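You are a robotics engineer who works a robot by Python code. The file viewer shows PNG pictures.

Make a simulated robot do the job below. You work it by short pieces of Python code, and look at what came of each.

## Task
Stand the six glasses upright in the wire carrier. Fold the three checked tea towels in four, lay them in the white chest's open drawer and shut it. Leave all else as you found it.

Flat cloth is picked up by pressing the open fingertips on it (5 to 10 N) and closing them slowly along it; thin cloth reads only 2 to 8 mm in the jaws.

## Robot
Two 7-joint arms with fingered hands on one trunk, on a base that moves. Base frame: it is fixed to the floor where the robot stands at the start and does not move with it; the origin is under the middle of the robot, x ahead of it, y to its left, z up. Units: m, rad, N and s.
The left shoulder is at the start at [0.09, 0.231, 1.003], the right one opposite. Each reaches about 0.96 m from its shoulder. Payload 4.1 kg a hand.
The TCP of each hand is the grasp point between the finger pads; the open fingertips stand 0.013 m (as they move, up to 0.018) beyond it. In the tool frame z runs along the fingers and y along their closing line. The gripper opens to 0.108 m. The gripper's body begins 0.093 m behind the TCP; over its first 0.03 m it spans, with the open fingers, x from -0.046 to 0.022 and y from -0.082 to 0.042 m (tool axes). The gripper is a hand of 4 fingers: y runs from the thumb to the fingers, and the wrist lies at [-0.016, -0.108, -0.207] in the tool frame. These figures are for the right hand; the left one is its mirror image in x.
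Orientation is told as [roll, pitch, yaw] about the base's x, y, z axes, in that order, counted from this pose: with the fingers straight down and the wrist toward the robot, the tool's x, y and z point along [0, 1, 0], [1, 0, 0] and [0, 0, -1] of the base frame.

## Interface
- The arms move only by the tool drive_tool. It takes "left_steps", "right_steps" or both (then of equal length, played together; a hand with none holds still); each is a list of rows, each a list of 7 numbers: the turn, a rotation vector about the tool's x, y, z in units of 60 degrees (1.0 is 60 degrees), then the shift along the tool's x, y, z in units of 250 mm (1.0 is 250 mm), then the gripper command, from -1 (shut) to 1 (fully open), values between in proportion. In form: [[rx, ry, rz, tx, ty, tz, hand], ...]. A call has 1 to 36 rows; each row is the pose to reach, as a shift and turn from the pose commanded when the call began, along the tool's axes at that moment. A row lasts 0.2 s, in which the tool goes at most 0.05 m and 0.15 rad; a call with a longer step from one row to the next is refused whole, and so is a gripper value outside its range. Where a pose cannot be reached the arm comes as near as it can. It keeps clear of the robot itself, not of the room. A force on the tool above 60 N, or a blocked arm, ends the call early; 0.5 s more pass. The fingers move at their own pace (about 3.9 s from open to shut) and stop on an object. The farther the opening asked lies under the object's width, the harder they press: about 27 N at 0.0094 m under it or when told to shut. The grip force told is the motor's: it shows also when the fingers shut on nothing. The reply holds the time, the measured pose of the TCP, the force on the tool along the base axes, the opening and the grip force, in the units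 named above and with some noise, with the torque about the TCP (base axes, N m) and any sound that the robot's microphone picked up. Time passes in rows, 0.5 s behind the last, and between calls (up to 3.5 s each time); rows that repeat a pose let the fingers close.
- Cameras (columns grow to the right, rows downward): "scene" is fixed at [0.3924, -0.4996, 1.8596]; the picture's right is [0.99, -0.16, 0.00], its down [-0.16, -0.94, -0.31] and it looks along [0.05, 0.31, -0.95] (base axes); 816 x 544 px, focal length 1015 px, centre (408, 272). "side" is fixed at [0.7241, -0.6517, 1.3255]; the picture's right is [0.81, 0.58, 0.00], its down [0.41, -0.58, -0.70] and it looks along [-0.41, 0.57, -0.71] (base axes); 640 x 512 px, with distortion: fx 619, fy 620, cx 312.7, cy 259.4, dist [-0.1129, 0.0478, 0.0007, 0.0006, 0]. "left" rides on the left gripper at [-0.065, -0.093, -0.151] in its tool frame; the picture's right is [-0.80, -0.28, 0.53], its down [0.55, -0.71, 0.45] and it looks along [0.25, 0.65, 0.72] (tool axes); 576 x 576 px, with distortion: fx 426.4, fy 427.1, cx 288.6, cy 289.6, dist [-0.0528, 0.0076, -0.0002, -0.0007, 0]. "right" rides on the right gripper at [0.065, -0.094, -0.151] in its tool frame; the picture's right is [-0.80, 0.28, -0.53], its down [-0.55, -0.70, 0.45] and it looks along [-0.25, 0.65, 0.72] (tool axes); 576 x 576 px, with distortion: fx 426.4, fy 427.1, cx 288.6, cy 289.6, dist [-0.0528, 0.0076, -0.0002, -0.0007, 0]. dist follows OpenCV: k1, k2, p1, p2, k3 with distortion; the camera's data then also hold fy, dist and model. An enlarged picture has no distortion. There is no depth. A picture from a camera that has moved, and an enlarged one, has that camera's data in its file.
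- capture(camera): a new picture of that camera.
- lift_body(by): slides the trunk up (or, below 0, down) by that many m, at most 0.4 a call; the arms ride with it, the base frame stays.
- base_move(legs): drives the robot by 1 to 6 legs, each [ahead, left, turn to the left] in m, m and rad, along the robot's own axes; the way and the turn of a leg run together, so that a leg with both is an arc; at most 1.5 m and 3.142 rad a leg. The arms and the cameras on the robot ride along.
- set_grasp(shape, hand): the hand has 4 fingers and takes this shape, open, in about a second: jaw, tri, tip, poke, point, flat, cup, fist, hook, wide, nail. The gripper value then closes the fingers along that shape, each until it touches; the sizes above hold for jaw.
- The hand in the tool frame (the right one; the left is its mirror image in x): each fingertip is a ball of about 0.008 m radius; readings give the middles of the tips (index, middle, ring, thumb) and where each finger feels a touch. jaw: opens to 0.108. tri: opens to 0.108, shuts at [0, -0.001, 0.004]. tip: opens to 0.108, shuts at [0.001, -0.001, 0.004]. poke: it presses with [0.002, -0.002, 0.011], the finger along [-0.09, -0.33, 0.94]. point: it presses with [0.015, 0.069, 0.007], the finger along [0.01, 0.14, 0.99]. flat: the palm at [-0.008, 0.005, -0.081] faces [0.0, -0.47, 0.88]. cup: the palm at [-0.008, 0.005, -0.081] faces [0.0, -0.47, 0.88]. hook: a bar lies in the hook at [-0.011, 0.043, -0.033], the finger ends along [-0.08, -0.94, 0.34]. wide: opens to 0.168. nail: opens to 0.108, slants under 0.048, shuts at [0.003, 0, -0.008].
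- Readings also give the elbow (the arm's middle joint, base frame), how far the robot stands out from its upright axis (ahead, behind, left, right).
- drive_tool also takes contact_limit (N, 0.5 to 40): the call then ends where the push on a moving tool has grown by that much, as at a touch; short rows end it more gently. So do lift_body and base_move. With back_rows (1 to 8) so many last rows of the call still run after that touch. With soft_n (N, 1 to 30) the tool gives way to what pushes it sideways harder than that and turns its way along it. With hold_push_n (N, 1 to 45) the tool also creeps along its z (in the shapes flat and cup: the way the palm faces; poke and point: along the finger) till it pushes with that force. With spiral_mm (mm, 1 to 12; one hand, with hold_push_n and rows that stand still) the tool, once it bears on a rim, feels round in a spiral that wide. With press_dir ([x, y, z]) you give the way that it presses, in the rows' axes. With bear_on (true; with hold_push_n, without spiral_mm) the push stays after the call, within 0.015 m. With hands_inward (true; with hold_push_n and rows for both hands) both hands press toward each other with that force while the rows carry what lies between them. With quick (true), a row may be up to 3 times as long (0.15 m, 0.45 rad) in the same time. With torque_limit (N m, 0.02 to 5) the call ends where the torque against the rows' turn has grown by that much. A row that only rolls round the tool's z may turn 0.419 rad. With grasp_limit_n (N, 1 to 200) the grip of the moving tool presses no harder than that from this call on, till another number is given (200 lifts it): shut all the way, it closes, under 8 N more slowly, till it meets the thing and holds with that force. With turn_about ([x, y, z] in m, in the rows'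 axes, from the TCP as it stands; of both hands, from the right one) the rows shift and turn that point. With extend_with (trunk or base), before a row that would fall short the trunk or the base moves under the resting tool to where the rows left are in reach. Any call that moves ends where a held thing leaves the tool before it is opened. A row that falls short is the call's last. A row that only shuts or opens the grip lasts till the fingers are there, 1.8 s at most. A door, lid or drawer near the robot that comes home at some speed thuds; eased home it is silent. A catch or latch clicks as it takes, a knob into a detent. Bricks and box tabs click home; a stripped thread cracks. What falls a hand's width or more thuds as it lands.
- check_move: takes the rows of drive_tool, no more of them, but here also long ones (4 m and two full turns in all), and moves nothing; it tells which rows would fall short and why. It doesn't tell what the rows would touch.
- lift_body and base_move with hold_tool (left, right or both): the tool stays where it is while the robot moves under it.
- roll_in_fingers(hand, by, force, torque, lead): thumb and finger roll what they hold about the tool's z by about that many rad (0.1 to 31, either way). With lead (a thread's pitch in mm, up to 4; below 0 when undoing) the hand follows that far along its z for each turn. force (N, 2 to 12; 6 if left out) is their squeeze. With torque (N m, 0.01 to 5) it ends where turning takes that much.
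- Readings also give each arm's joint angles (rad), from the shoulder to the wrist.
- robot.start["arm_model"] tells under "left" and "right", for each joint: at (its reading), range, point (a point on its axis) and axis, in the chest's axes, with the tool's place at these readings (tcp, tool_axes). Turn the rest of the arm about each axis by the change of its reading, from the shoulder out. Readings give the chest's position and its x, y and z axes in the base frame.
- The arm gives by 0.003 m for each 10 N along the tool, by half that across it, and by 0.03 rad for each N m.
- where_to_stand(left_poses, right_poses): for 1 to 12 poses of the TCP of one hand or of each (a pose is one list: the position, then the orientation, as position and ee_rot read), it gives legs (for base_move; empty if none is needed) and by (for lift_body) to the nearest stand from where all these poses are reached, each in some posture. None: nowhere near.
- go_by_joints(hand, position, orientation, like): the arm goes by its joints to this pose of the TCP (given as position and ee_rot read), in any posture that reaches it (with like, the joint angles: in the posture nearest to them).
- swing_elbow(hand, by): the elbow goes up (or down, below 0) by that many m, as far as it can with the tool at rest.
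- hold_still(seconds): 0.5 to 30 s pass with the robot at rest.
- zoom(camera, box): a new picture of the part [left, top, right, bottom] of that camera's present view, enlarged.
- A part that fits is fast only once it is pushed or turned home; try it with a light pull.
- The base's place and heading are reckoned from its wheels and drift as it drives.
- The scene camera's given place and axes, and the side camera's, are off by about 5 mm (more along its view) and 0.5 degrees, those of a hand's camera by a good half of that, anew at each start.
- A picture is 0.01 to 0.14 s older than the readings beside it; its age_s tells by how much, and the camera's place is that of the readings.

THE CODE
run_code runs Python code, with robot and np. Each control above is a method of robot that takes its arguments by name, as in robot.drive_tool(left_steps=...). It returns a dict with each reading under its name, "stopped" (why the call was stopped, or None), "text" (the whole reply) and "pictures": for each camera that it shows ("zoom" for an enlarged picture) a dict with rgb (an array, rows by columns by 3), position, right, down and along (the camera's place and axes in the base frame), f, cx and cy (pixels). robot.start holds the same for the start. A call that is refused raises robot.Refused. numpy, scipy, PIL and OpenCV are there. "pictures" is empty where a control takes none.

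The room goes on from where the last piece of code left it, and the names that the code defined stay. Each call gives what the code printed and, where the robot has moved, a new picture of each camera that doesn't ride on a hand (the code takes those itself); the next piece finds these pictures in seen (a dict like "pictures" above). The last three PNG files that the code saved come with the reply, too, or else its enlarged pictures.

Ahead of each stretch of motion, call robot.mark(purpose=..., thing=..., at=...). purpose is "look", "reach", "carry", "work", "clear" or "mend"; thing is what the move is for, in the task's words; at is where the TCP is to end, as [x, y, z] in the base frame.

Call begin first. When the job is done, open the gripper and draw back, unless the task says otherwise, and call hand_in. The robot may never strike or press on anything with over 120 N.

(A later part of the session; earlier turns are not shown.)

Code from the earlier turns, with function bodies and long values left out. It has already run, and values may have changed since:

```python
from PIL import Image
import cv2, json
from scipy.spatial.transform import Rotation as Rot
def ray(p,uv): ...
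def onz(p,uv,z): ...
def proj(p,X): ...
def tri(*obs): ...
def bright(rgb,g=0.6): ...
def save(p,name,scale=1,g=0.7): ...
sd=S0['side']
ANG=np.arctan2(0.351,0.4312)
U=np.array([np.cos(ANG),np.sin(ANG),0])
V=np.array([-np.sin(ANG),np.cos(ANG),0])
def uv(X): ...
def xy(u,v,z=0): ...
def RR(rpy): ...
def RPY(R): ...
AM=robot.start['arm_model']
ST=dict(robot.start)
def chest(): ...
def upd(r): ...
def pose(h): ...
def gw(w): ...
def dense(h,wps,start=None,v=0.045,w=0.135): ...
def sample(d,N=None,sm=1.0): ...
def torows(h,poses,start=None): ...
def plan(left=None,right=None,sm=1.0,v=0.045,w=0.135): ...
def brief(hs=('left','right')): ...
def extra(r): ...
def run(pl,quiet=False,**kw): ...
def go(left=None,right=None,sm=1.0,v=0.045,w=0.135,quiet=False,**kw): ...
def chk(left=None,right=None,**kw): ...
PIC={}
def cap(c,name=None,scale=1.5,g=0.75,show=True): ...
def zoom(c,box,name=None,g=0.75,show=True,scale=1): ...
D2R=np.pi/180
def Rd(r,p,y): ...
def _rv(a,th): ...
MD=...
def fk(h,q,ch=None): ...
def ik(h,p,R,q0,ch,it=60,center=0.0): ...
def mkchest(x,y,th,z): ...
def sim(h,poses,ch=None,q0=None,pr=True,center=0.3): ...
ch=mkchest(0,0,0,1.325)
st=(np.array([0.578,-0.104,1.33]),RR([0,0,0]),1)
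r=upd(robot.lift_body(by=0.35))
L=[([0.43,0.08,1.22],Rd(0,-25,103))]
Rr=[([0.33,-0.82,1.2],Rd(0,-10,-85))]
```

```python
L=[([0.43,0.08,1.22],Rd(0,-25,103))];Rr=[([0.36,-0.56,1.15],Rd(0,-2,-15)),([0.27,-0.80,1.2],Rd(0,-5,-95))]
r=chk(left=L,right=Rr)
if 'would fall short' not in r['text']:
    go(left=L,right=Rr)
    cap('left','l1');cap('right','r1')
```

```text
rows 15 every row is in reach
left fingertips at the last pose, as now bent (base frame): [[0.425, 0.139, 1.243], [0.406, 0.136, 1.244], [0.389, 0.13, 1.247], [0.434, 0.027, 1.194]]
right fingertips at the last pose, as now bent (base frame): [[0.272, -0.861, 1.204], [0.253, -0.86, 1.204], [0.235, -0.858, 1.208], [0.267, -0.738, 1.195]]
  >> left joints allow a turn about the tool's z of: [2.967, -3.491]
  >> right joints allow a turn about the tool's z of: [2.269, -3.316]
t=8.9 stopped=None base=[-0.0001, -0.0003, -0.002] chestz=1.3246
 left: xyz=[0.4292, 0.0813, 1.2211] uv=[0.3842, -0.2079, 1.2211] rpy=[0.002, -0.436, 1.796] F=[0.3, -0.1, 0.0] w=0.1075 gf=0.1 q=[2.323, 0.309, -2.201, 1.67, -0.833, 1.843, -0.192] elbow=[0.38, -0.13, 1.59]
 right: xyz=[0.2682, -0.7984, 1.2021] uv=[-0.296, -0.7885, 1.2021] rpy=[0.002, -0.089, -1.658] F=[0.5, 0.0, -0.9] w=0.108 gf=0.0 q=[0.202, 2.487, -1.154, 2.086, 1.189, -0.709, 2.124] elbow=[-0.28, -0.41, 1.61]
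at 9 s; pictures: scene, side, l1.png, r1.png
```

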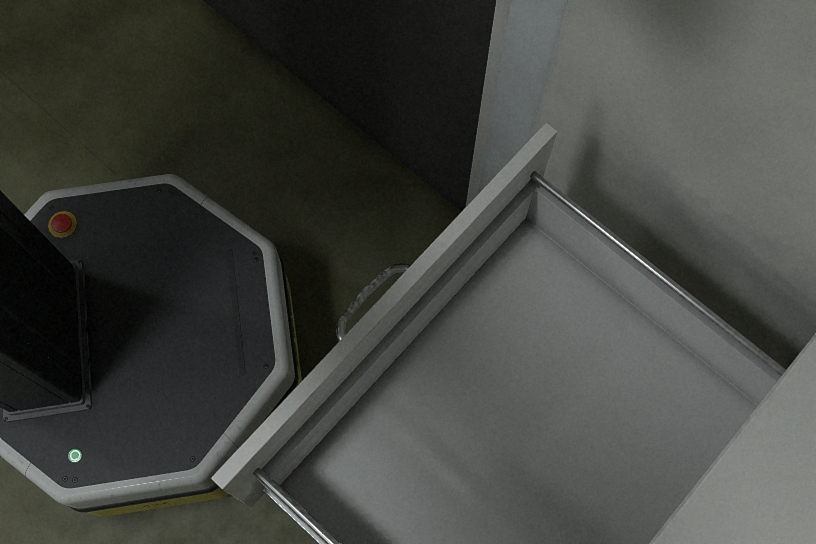

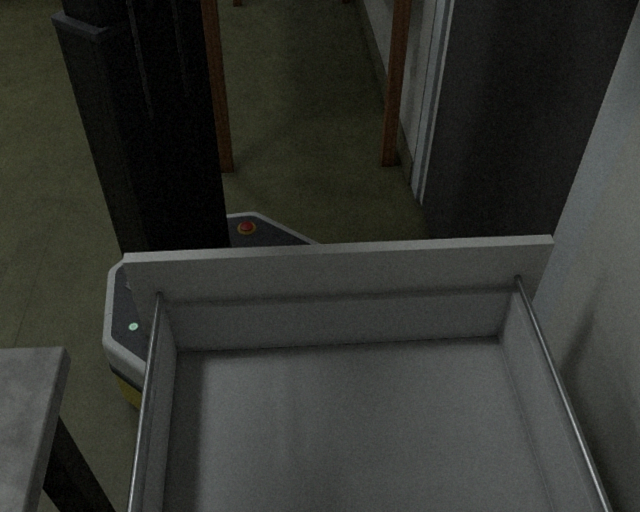

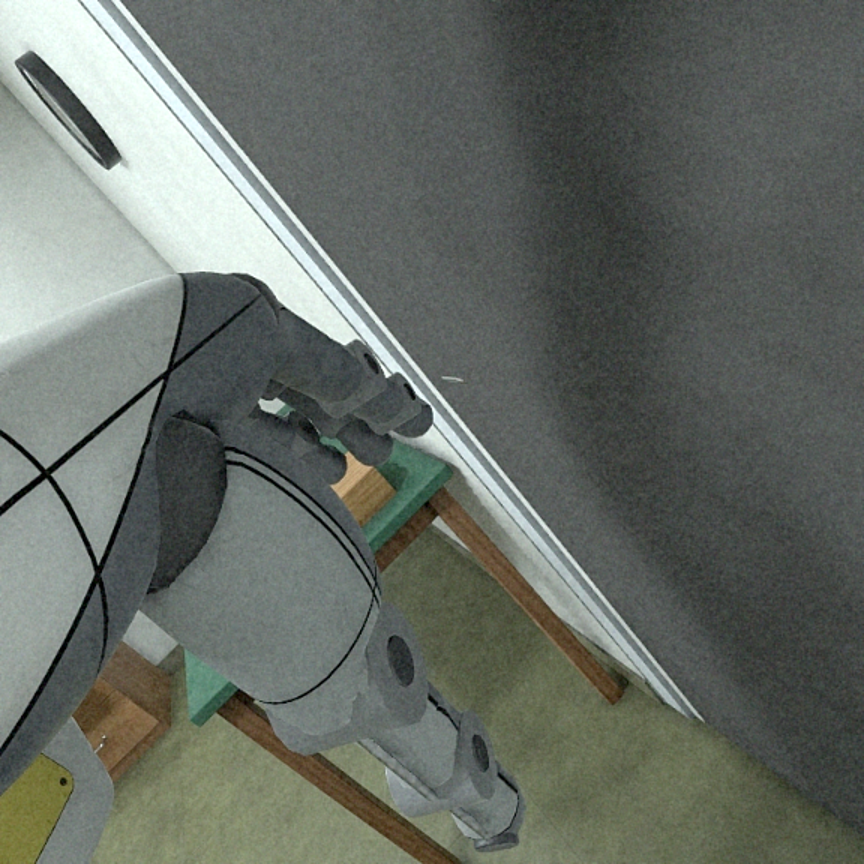

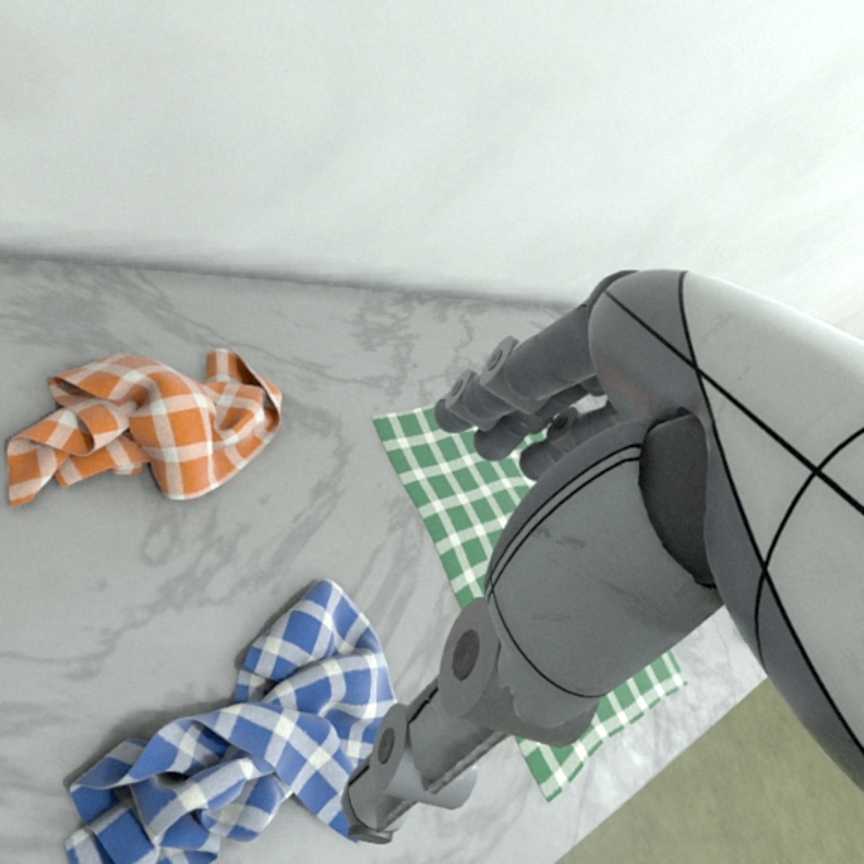

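```python
X,e=tri((PIC['r0'],(203/1.5,779/1.5)),(sd,(65,348)));print(uv(X),e)
X,e=tri((PIC['r0'],(682/1.5,800/1.5)),(PIC['r1'],(9/1.5,440/1.5)));print('orange',uv(X),e)
ZT=0.78
print('green',uv(onz(PIC['r1'],np.array([(372,418),(549,801),(686,684)])/1.5,ZT)))
print('front edge',uv(onz(PIC['r1'],np.array([(556,863),(766,677)])/1.5,ZT)))
print('back edge',uv(onz(PIC['r1'],np.array([(0,258),(570,308)])/1.5,ZT)))
for z in (0.7,0.75,0.8,0.9): print(z,uv(onz(PIC['l1'],np.array([(449,466),(192,712),(186,650)])/1.5,z)).round(3).tolist())
print(uv(onz(PIC['l1'],np.array([(615,703),(170,728),(115,780)])/1.5,0)))
def topdown(p,z,u0,u1,v0,v1,res=0.001,flip=True):
    # robot's view at the marble table: right = -u, up = -v
    us=np.arange(u1,u0,-res) if flip else np.arange(u0,u1,res)
    vs=np.arange(v0,v1,res) if flip else np.arange(v1,v0,-res)
    uu,vv=np.meshgrid(us,vs)
    Xs=uu[...,None]*U+vv[...,None]*V+np.array([0,0,z])
    px=proj(p,Xs.reshape(-1,3)).reshape(*uu.shape,2).astype(np.float32)
    dd=(Xs-np.array(p['position']));cs=(dd@np.array(p['along']))/np.linalg.norm(dd,axis=-1)
    px[cs<0.55]=-10
    return cv2.remap(p['rgb'],px[...,0],px[...,1],cv2.INTER_CUBIC)
Image.fromarray(bright(topdown(PIC['r1'],ZT,-1.5,-0.05,-1.4,-0.5,0.0015))).save('td.png')
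zoom('left',(100,230,340,490),'zl')
```

```text
[-0.0874 -0.5593  0.7966] [0.0024, 0.0024]
orange [-0.2819 -1.1089  0.7257] [0.0039, 0.0039]
green [[-0.6642 -1.0776  0.78  ]
 [-0.6848 -0.601   0.78  ]
 [-1.0103 -0.6161  0.78  ]]
front edge [[-0.6603 -0.5502  0.78  ]
 [-1.2216 -0.5537  0.78  ]]
back edge [[-0.2882 -1.2908  0.78  ]
 [-1.2641 -1.3034  0.78  ]]
0.7 [[0.601, 0.929, 0.7], [-0.171, 0.97, 0.7], [-0.176, 1.265, 0.7]]
0.75 [[0.583, 0.824, 0.75], [-0.127, 0.861, 0.75], [-0.132, 1.133, 0.75]]
0.8 [[0.565, 0.719, 0.8], [-0.083, 0.753, 0.8], [-0.087, 1.001, 0.8]]
0.9 [[0.529, 0.509, 0.9], [0.006, 0.537, 0.9], [0.002, 0.737, 0.9]]
[[ 0.4998  0.7674  0.    ]
 [-0.9247  2.5306  0.    ]
 [-1.2657  2.5514  0.    ]]
at 9 s; pictures: td.png, zl.png
```

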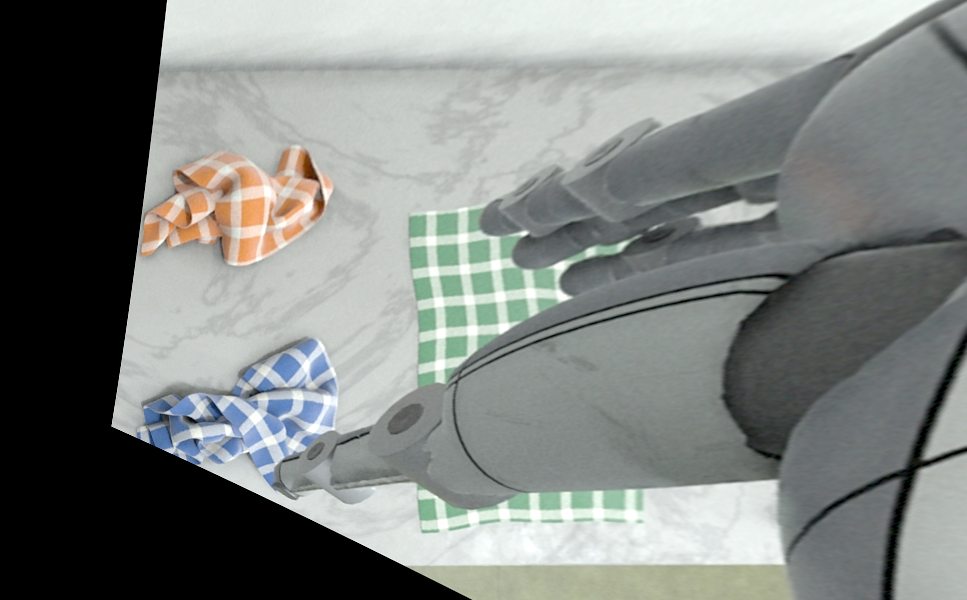

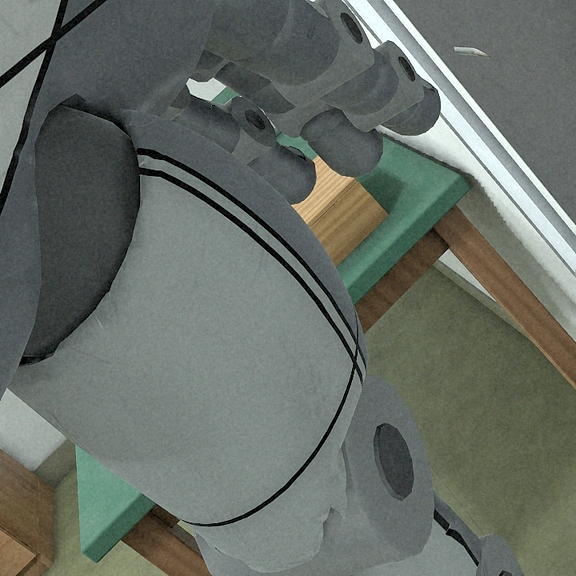

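```python
def legto(u,v,th,frm=None):
    x,y,h=frm if frm is not None else ST['robot x, y, heading']
    T=xy(u,v)[:2]-np.array([x,y]);c,s=np.cos(h),np.sin(h)
    d=np.array([c*T[0]+s*T[1],-s*T[0]+c*T[1]]);t=(th-h+np.pi)%(2*np.pi)-np.pi
    if abs(t)>1e-4:
        Vm=np.array([[np.sin(t),-(1-np.cos(t))],[1-np.cos(t),np.sin(t)]])/t;d=np.linalg.solve(Vm,d)
    return [float(d[0]),float(d[1]),float(t)]
def drive(*tg,**kw):
    legs=[];frm=None
    for u,v,th in tg:
        legs.append(legto(u,v,th,frm));frm=(*xy(u,v)[:2],th)
    print('legs',np.round(legs,3).tolist())
    r=upd(robot.base_move(legs=legs,**kw));extra(r);brief()
    b=ST['robot x, y, heading'];print('base uv',uv([b[0],b[1],0])[:2],'rel heading',np.degrees(b[2]-ANG))
    return r
print(uv(onz(sd,[(0,0),(0,150),(0,300),(100,0)],0)))
robot.mark(purpose='reach',thing='glasses',at=list(map(float,xy(-0.25,0.45,1.22))))
drive((-0.55,0.45,25*D2R))
cap('left','l2');cap('right','r2')
```

```text
[[-1.3599  2.4372  0.    ]
 [-0.9085  0.9861  0.    ]
 [-0.6822  0.2288  0.    ]
 [-0.7877  2.3566  0.    ]]
legs [[-0.699, 0.156, 0.438]]
t=13.0 stopped=None base=[-0.7131, 0.0039, 0.435] chestz=1.3246
 left: xyz=[-0.3548, 0.2569, 1.2204] uv=[-0.113, 0.4232, 1.2204] rpy=[0.004, -0.438, 2.232] F=[0.1, 0.9, 0.5] w=0.1075 gf=0.1 q=[2.321, 0.309, -2.201, 1.67, -0.833, 1.843, -0.194] elbow=[-0.15, 0.49, 1.59]
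 right: xyz=[-0.1275, -0.6087, 1.2008] uv=[-0.4832, -0.3916, 1.2008] rpy=[0.0, -0.087, -1.22] F=[-2.0, 1.4, 0.2] w=0.108 gf=0.0 q=[0.201, 2.484, -1.15, 2.08, 1.192, -0.71, 2.121] elbow=[-0.63, -0.04, 1.61]
base uv [-0.5506  0.4532] rel heading -14.222180973765704
at 13 s; pictures: scene, side, l2.png, r2.png
```

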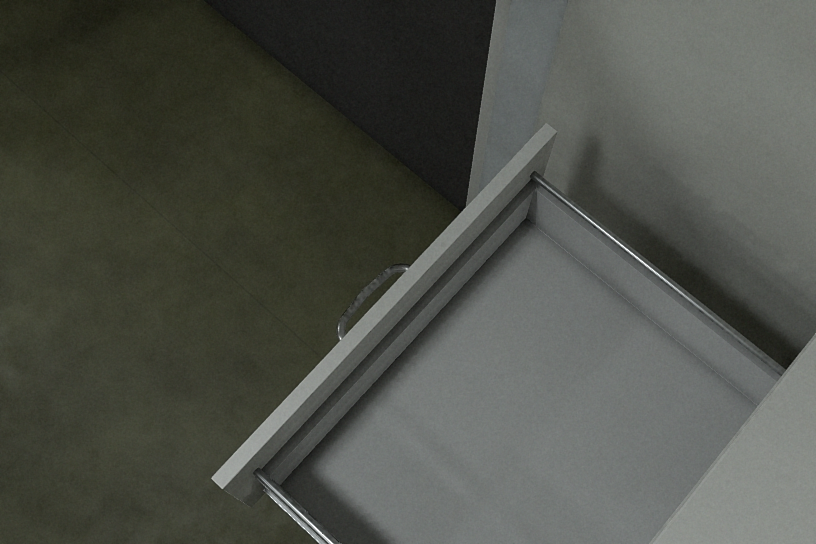

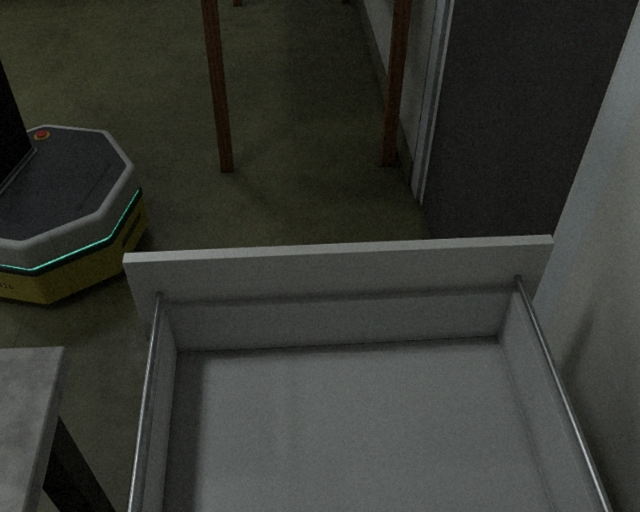

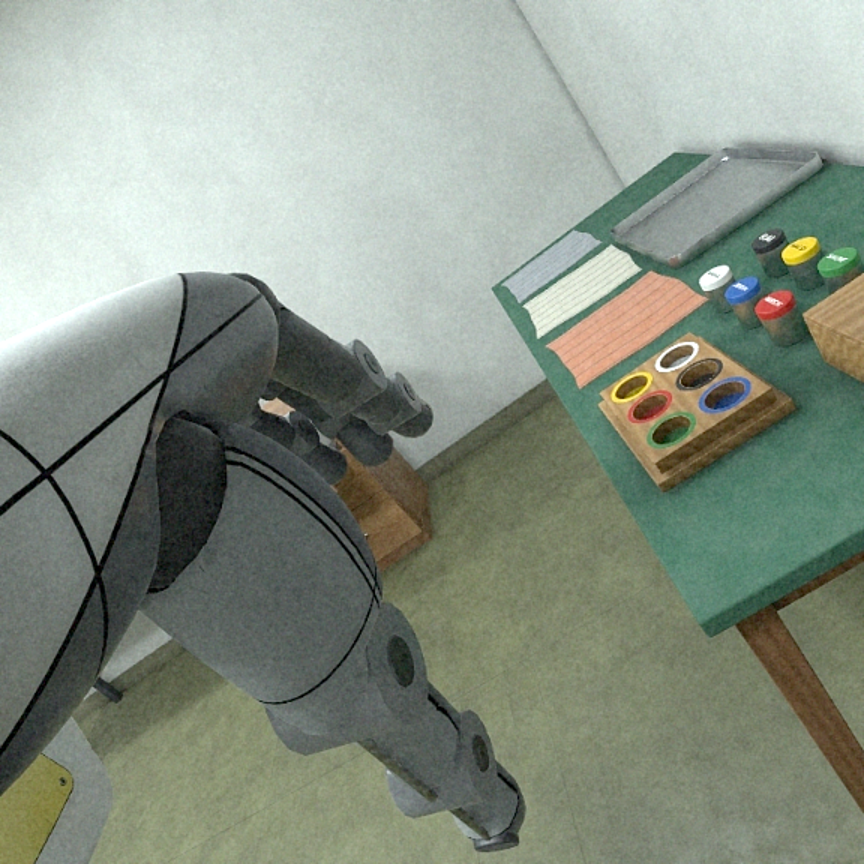

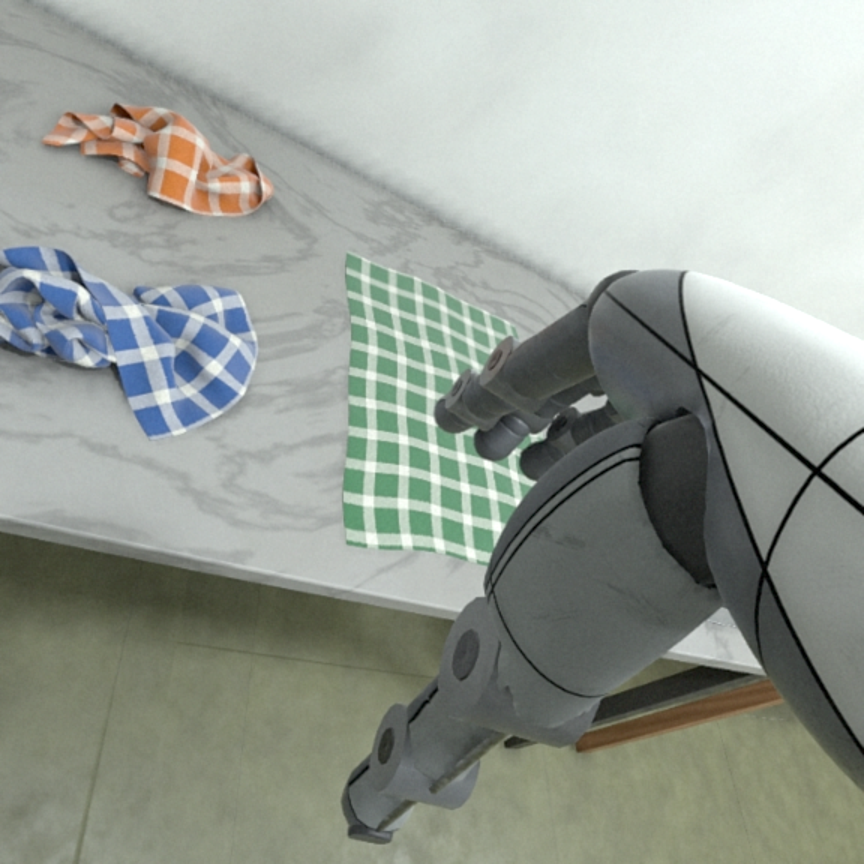

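```python
zoom('right',(0,30,220,310),'r2z',show=False)
robot.mark(purpose='look',thing='glasses and wire carrier',at=list(map(float,xy(-1.2,-0.1,1.2))))
drive((-0.55,0.45,-30*D2R))
cap('left','l3');cap('right','r3')
```

```text
legs [[0.003, -0.002, -0.959]]
t=16.3 stopped=None base=[-0.7084, -0.0008, -0.518] chestz=1.3246
 left: xyz=[-0.2966, -0.1422, 1.2213] uv=[-0.3198, 0.077, 1.2213] rpy=[0.002, -0.438, 1.278] F=[1.9, -0.1, 0.3] w=0.1075 gf=0.1 q=[2.323, 0.309, -2.199, 1.672, -0.831, 1.843, -0.192] elbow=[-0.29, 0.14, 1.59]
 right: xyz=[-0.8713, -0.8282, 1.2018] uv=[-1.1986, -0.0923, 1.2018] rpy=[0.002, -0.087, -2.175] F=[-0.4, 0.9, 0.9] w=0.108 gf=0.1 q=[0.202, 2.485, -1.152, 2.082, 1.19, -0.709, 2.121] elbow=[-1.0, 0.22, 1.61]
base uv [-0.5499  0.4466] rel heading -68.82505884973317
at 16 s; pictures: scene, side, l3.png, r3.png
```

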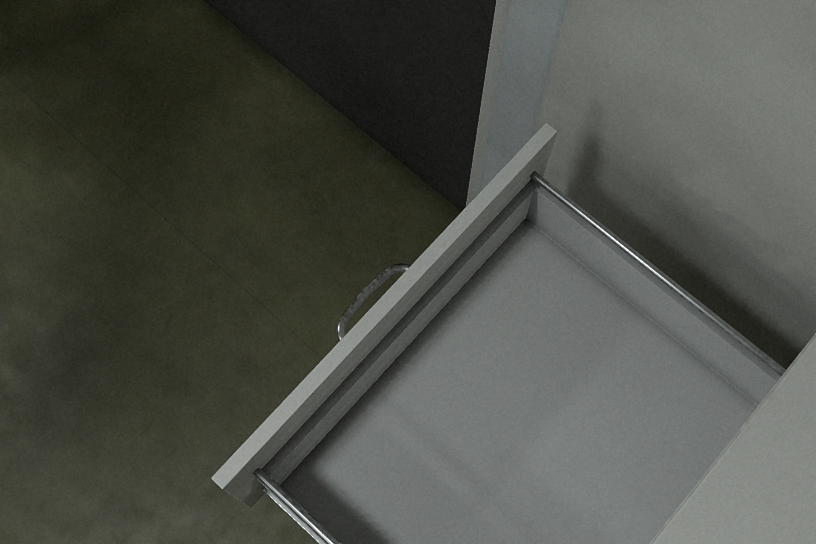

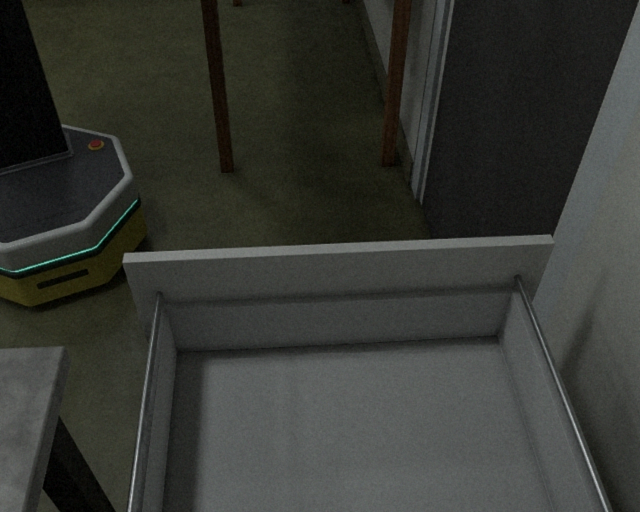

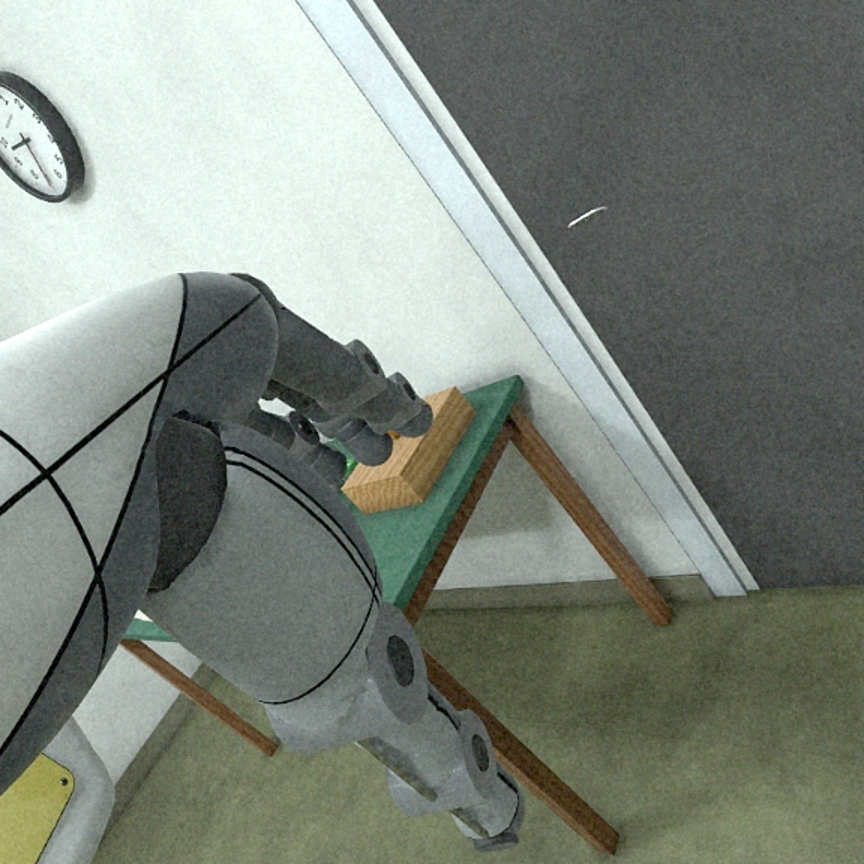

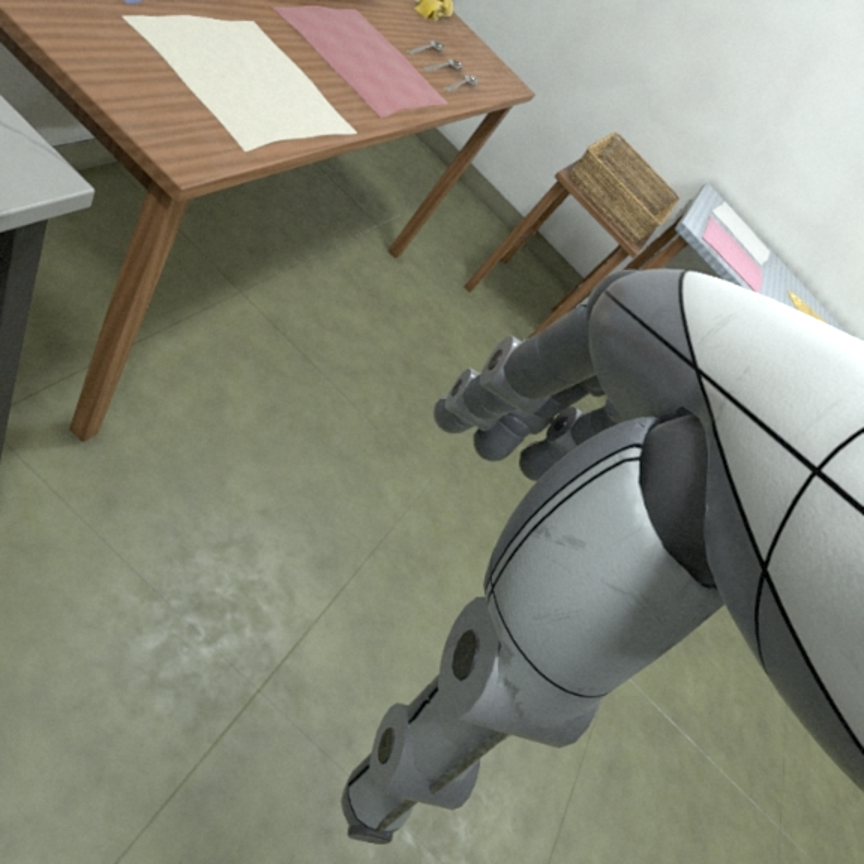

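```python
print(uv(onz(PIC['r3'],np.array([(84,438),(395,256),(469,290),(420,137),(570,280)])/1.5,0)))
drive((-0.55,0.45,-85*D2R))
cap('left','l4');cap('right','r4')
```

```text
[[-1.7715 -0.6035  0.    ]
 [-3.1799 -0.617   0.    ]
 [-3.3998 -0.3391  0.    ]
 [-4.0969 -1.087   0.    ]
 [-4.1918 -0.0662  0.    ]]
legs [[-0.004, -0.001, -0.966]]
t=19.2 stopped=None base=[-0.7099, 0.0005, -1.47] chestz=1.3246
 left: xyz=[-0.5852, -0.4161, 1.221] uv=[-0.7165, 0.0467, 1.221] rpy=[0.002, -0.436, 0.328] F=[0.1, -0.9, 0.6] w=0.1075 gf=0.1 q=[2.323, 0.311, -2.201, 1.672, -0.833, 1.843, -0.192] elbow=[-0.64, 0.06, 1.59]
 right: xyz=[-1.4775, -0.3476, 1.2027] uv=[-1.3653, 0.6632, 1.2027] rpy=[0.004, -0.089, -3.126] F=[-0.5, 0.2, -0.1] w=0.108 gf=0.1 q=[0.202, 2.485, -1.152, 2.084, 1.19, -0.709, 2.121] elbow=[-0.99, 0.68, 1.61]
base uv [-0.5502  0.4485] rel heading -123.37064094618754
at 19 s; pictures: scene, side, l4.png, r4.png
```

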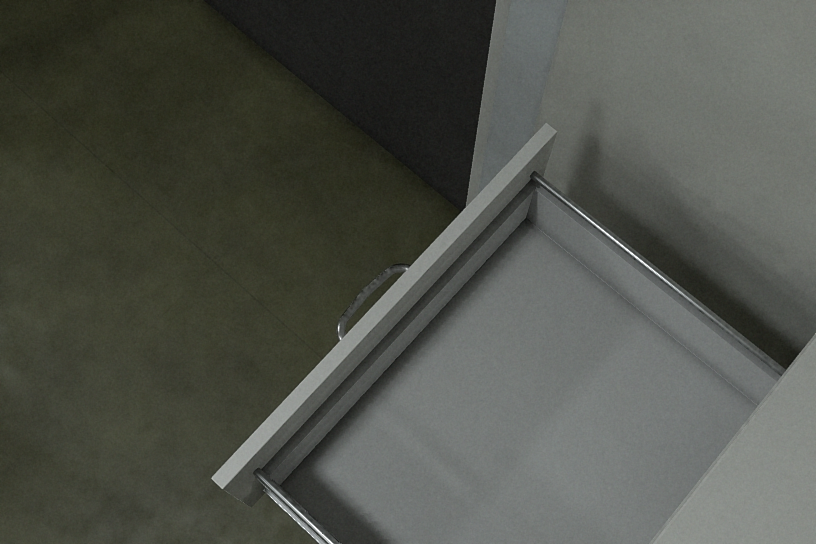

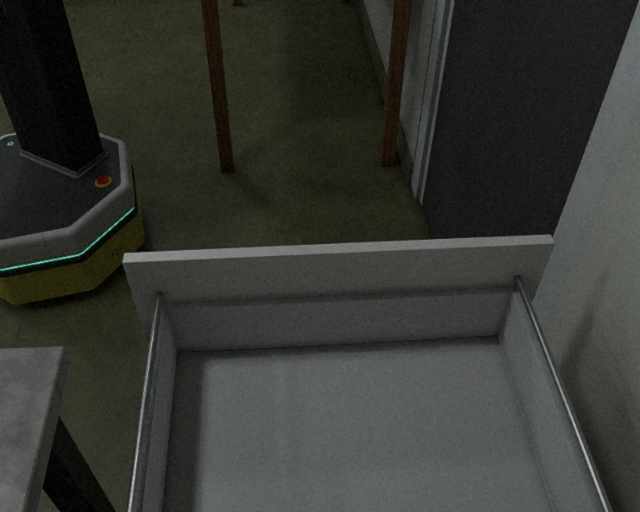

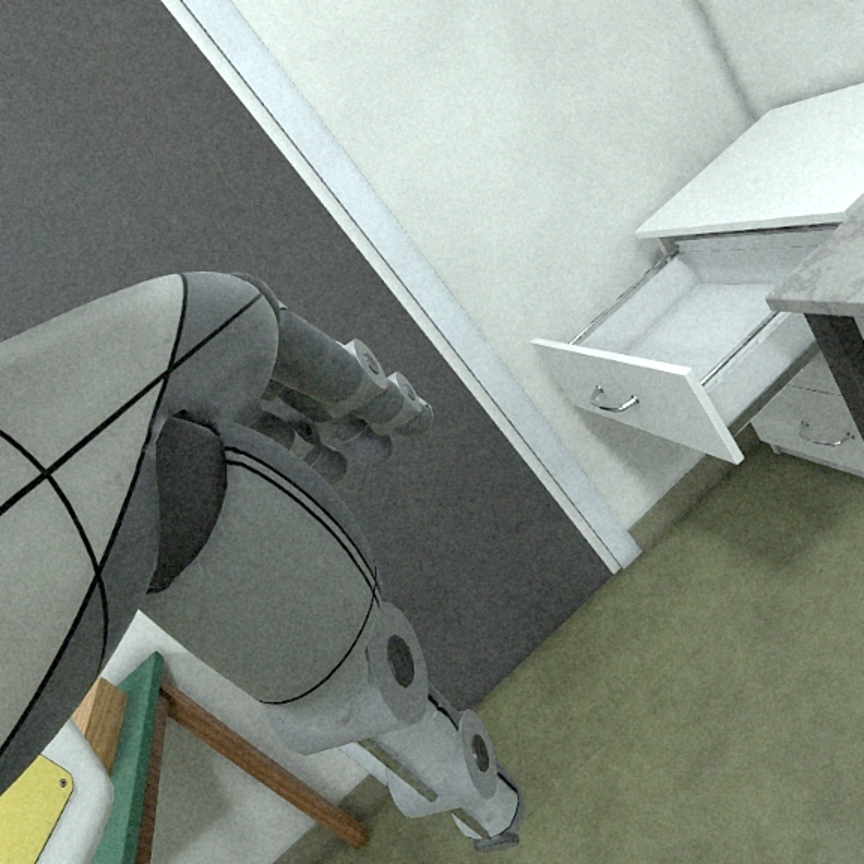

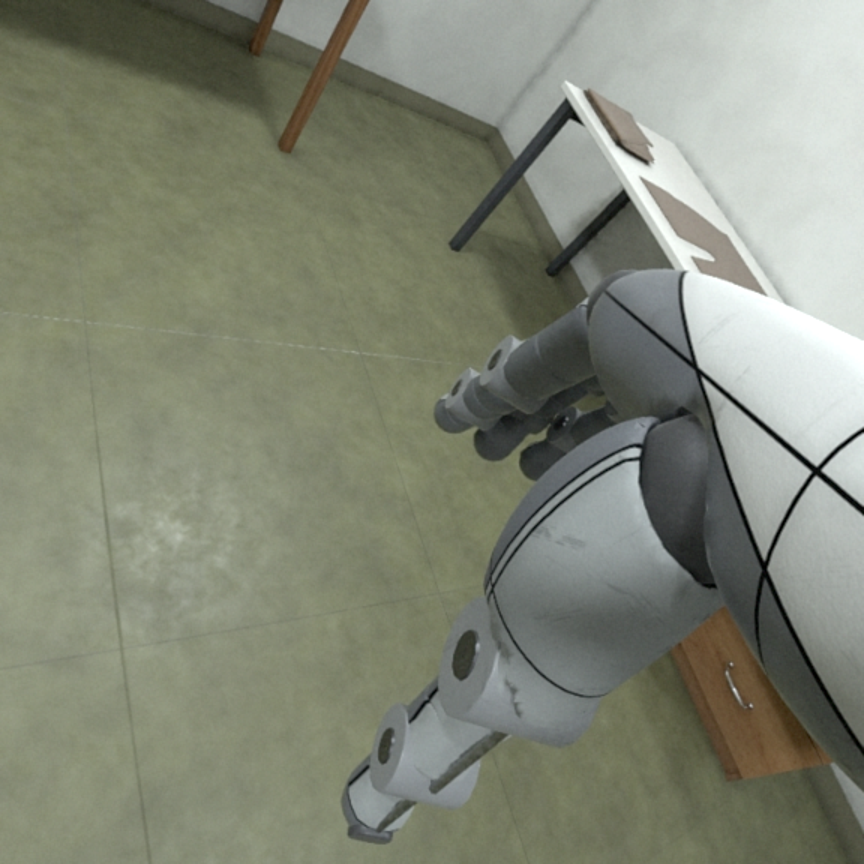

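```python
mk=np.zeros((576,576),np.uint8)
poly=np.array([(864,338),(690,268),(620,268),(585,305),(500,335),(430,400),(440,435),(480,462),(520,485),(483,560),(483,597),(440,640),(435,680),(380,715),(338,800),(350,845),(400,845),(470,805),(510,742),(585,745),(600,700),(720,610),(864,790)])/1.5
cv2.fillPoly(mk,[poly.astype(np.int32)],255)
MASK={'r':mk,'l':mk[:,::-1].copy()}
def masked(p,side):
    q=dict(p);a=p['rgb'].copy();a=np.maximum(a,1);a[MASK[side]>0]=0;q['rgb']=a;return q
out=None
for n in ['r1','r2','r3','r4','l2','l1','l3','l4','r0']:
    t=topdown(masked(PIC[n],n[0]),0.79,-4.5,0.8,-1.5,3.4,0.005,flip=False)
    if out is None: out=t
    else:
        m=out.min(-1)<8;out[m]=t[m]
for u in range(-4,1): cv2.line(out,(int((u+4.5)/0.005),0),(int((u+4.5)/0.005),979),(255,0,0),1)
for v in range(-1,4): cv2.line(out,(0,int((3.4-v)/0.005)),(1059,int((3.4-v)/0.005)),(255,0,0),1)
Image.fromarray(bright(out)).save('map.png')
print(uv(onz(PIC['r4'],np.array([(286,152),(257,55),(455,249),(551,275),(490,140),(730,779),(828,765),(672,655)])/1.5,0)))
```

```text
[[-3.3922  1.6175  0.    ]
 [-4.0175  1.6241  0.    ]
 [-3.0877  2.3414  0.    ]
 [-3.0903  2.9739  0.    ]
 [-4.1358  3.0617  0.    ]
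 [-0.887   2.5674  0.    ]
 [-0.732   3.2071  0.    ]
 [-1.2943  2.5541  0.    ]]
at 19 s; pictures: map.png
```

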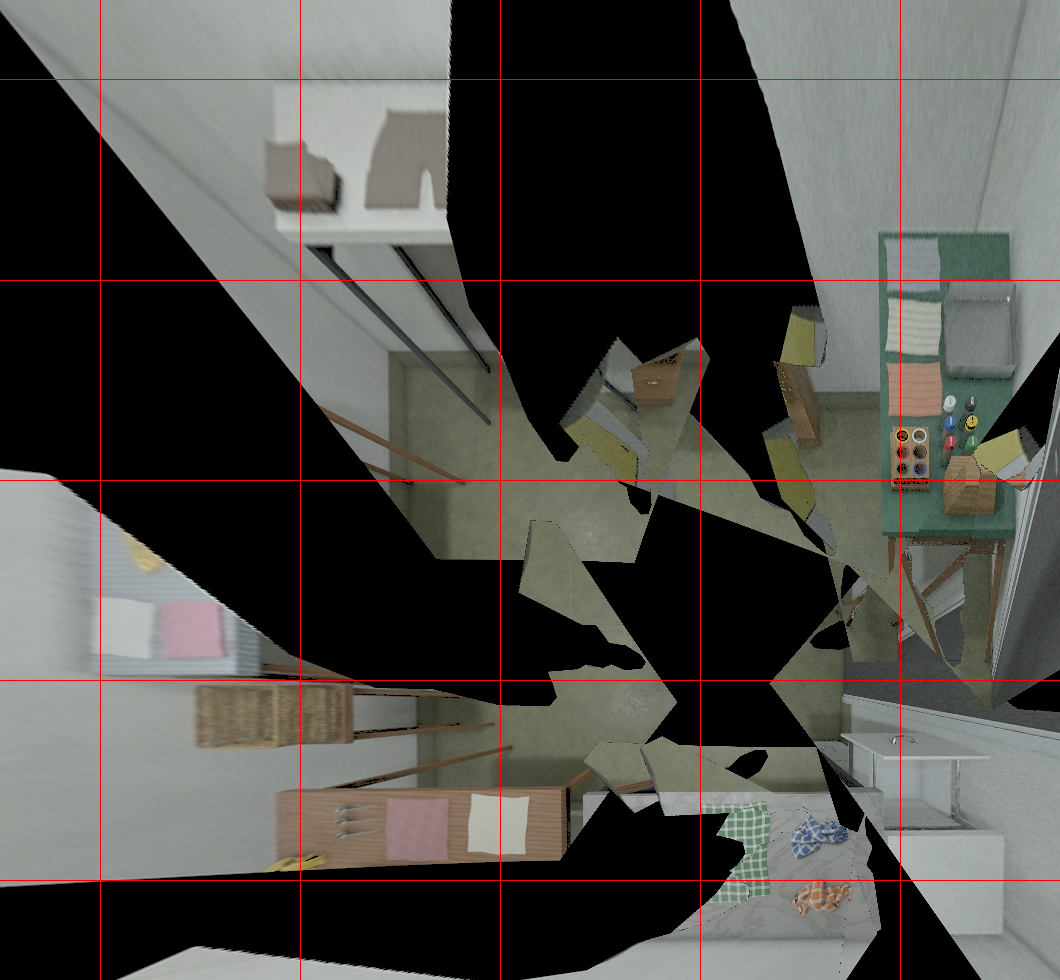

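```python
def body(x,y,z):
    bx,by,h=ST['robot x, y, heading'];c,s=np.cos(h),np.sin(h)
    return np.array([bx+c*x-s*y,by+s*x+c*y,z])
def Rb(r,p,y): return RR([r*D2R,p*D2R,y*D2R+ST['robot x, y, heading'][2]])
def Ru(r,p,y): return RR([r*D2R,p*D2R,y*D2R+ANG])
L=[(body(0.62,0.15,1.2),Rb(0,-15,-5))];Rr=[(body(0.5,-0.66,1.22),Rb(0,-25,-62))]
sim('left',plan(left=L)['left']);sim('right',plan(right=Rr)['right'])
r=chk(left=L,right=Rr)
if 'would fall short' not in r['text']:
    robot.mark(purpose='look',thing='glasses and wire carrier',at=list(map(float,L[0][0])))
    go(left=L,right=Rr)
    cap('left','l5');cap('right','r5')
```

```text
left maxerr 0.0000 minmargin 0.15 endmargin 0.45 q [ 1.74  1.17 -1.54  2.06 -2.2   1.09 -1.71] elbow uv [-0.35 -0.11  1.48] max u elbow -0.35
right maxerr 0.0000 minmargin 0.18 endmargin 0.29 q [ 0.77  1.98 -1.14  2.22  0.55 -1.34  2.01] elbow uv [-1.1   0.71  1.46] max u elbow -1.00
rows 16 every row is in reach
left fingertips at the last pose, as now bent (base frame): [[-0.507, -0.661, 1.212], [-0.488, -0.662, 1.213], [-0.47, -0.66, 1.217], [-0.492, -0.542, 1.183]]
right fingertips at the last pose, as now bent (base frame): [[-1.359, -0.602, 1.242], [-1.37, -0.587, 1.243], [-1.379, -0.571, 1.246], [-1.275, -0.527, 1.192]]
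  >> left joints allow a turn about the tool's z of: [1.745, -5.585]
  >> right joints allow a turn about the tool's z of: [1.222, -6.283]
t=23.5 stopped=None base=[-0.7098, 0.0005, -1.47] chestz=1.3248
 left: xyz=[-0.4988, -0.6009, 1.2005] uv=[-0.7662, -0.1511, 1.2005] rpy=[0.005, -0.26, -1.562] F=[-1.0, 0.5, -1.5] w=0.1075 gf=0.1 q=[2.265, 0.993, -2.21, 2.061, -2.222, 0.757, -1.325] elbow=[-0.41, -0.04, 1.6]
 right: xyz=[-1.3163, -0.5633, 1.2195] uv=[-1.3765, 0.3941, 1.2195] rpy=[0.002, -0.429, -2.552] F=[-1.1, -0.3, -0.9] w=0.108 gf=0.1 q=[0.178, 2.063, -0.597, 2.211, 0.6, -1.264, 2.093] elbow=[-1.09, 0.7, 1.49]
at 23 s; pictures: scene, side, l5.png, r5.png
```

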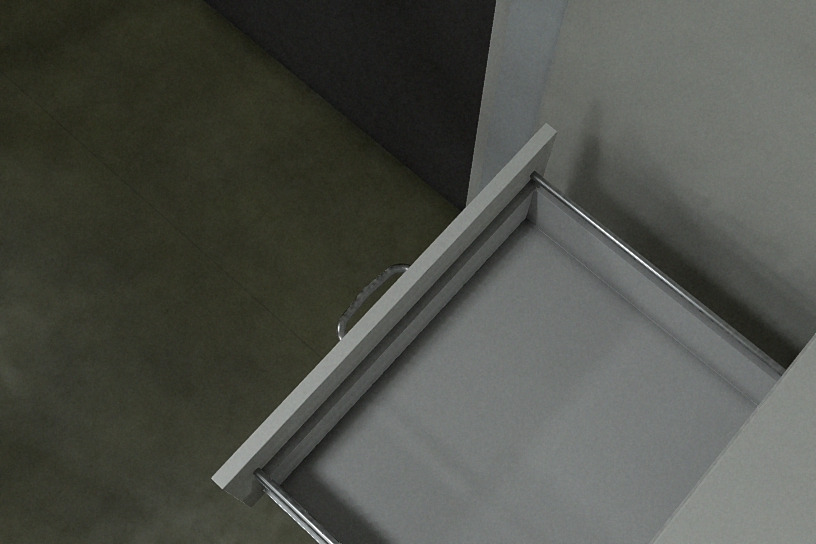

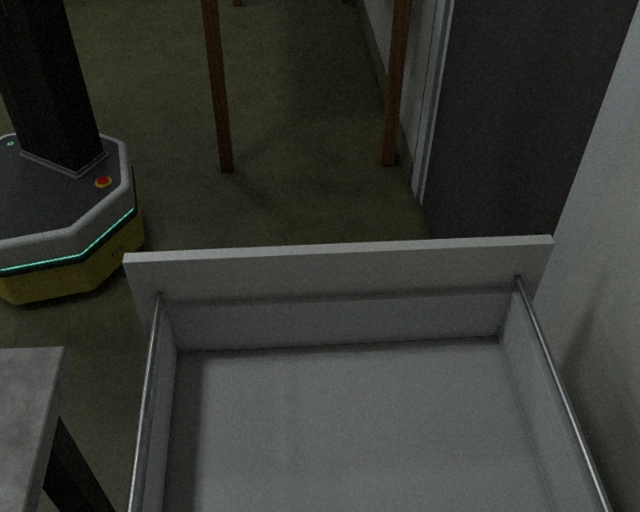

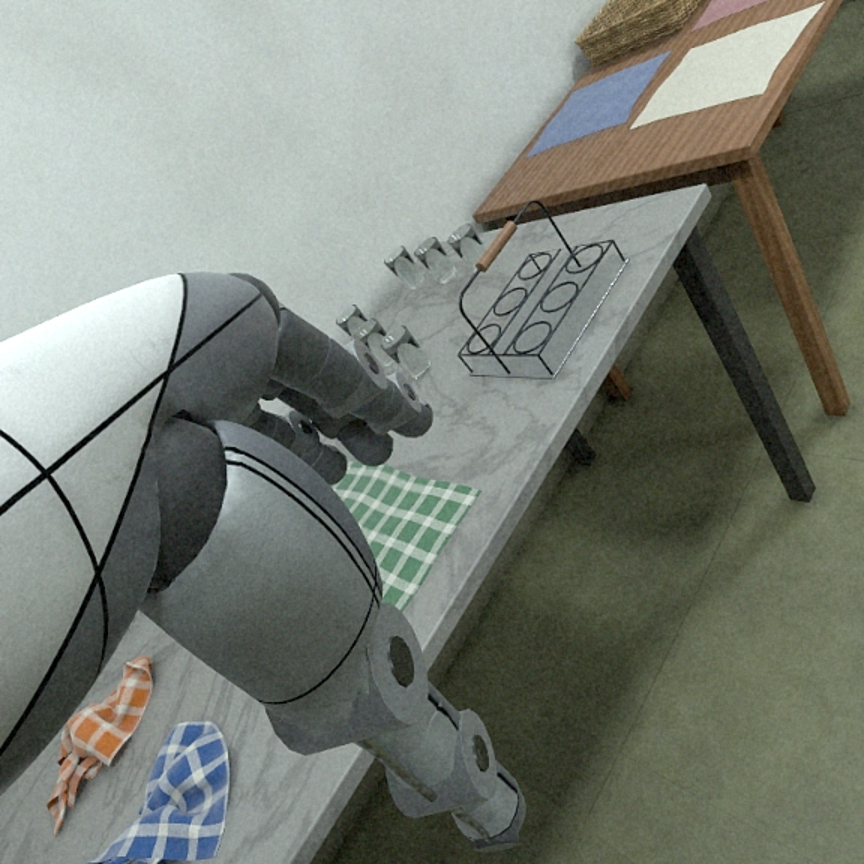

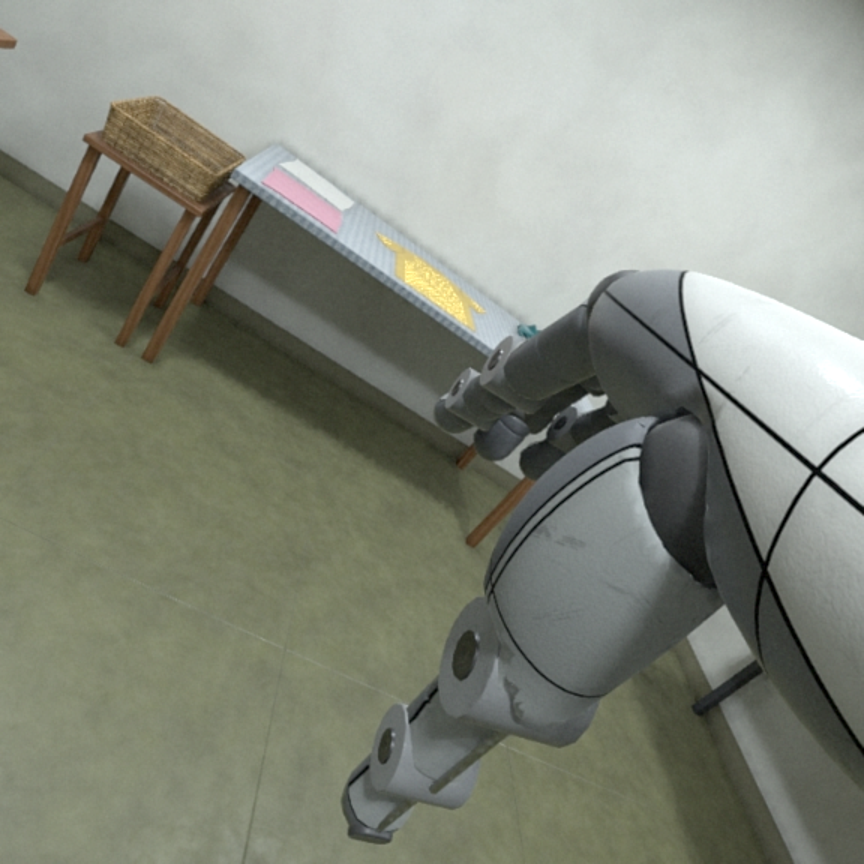

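```python
zoom('left',(215,130,335,270),'g1',scale=1.5,g=1.0)
zoom('left',(295,125,425,260),'c1',scale=1.5,g=1.0)
print({k:v for k,v in PIC['g1'].items() if k!='rgb'},PIC['g1']['rgb'].shape)
Image.fromarray(bright(topdown(PIC['l5'],0.79,-1.8,-0.9,-1.4,-0.5,0.001))).save('td.png')
```

```text
{'position': array([-0.5659, -0.4734,  1.3231]), 'right': array([-0.7961,  0.1298, -0.5911]), 'down': array([ 0.5469,  0.5726, -0.6108]), 'along': array([ 0.2592, -0.8095, -0.5268]), 'f': 1740.2, 'cx': 343.7, 'cy': 655.7, 'age_s': 0.088} (576, 576, 3)
at 23 s; pictures: g1.png, c1.png, td.png
```

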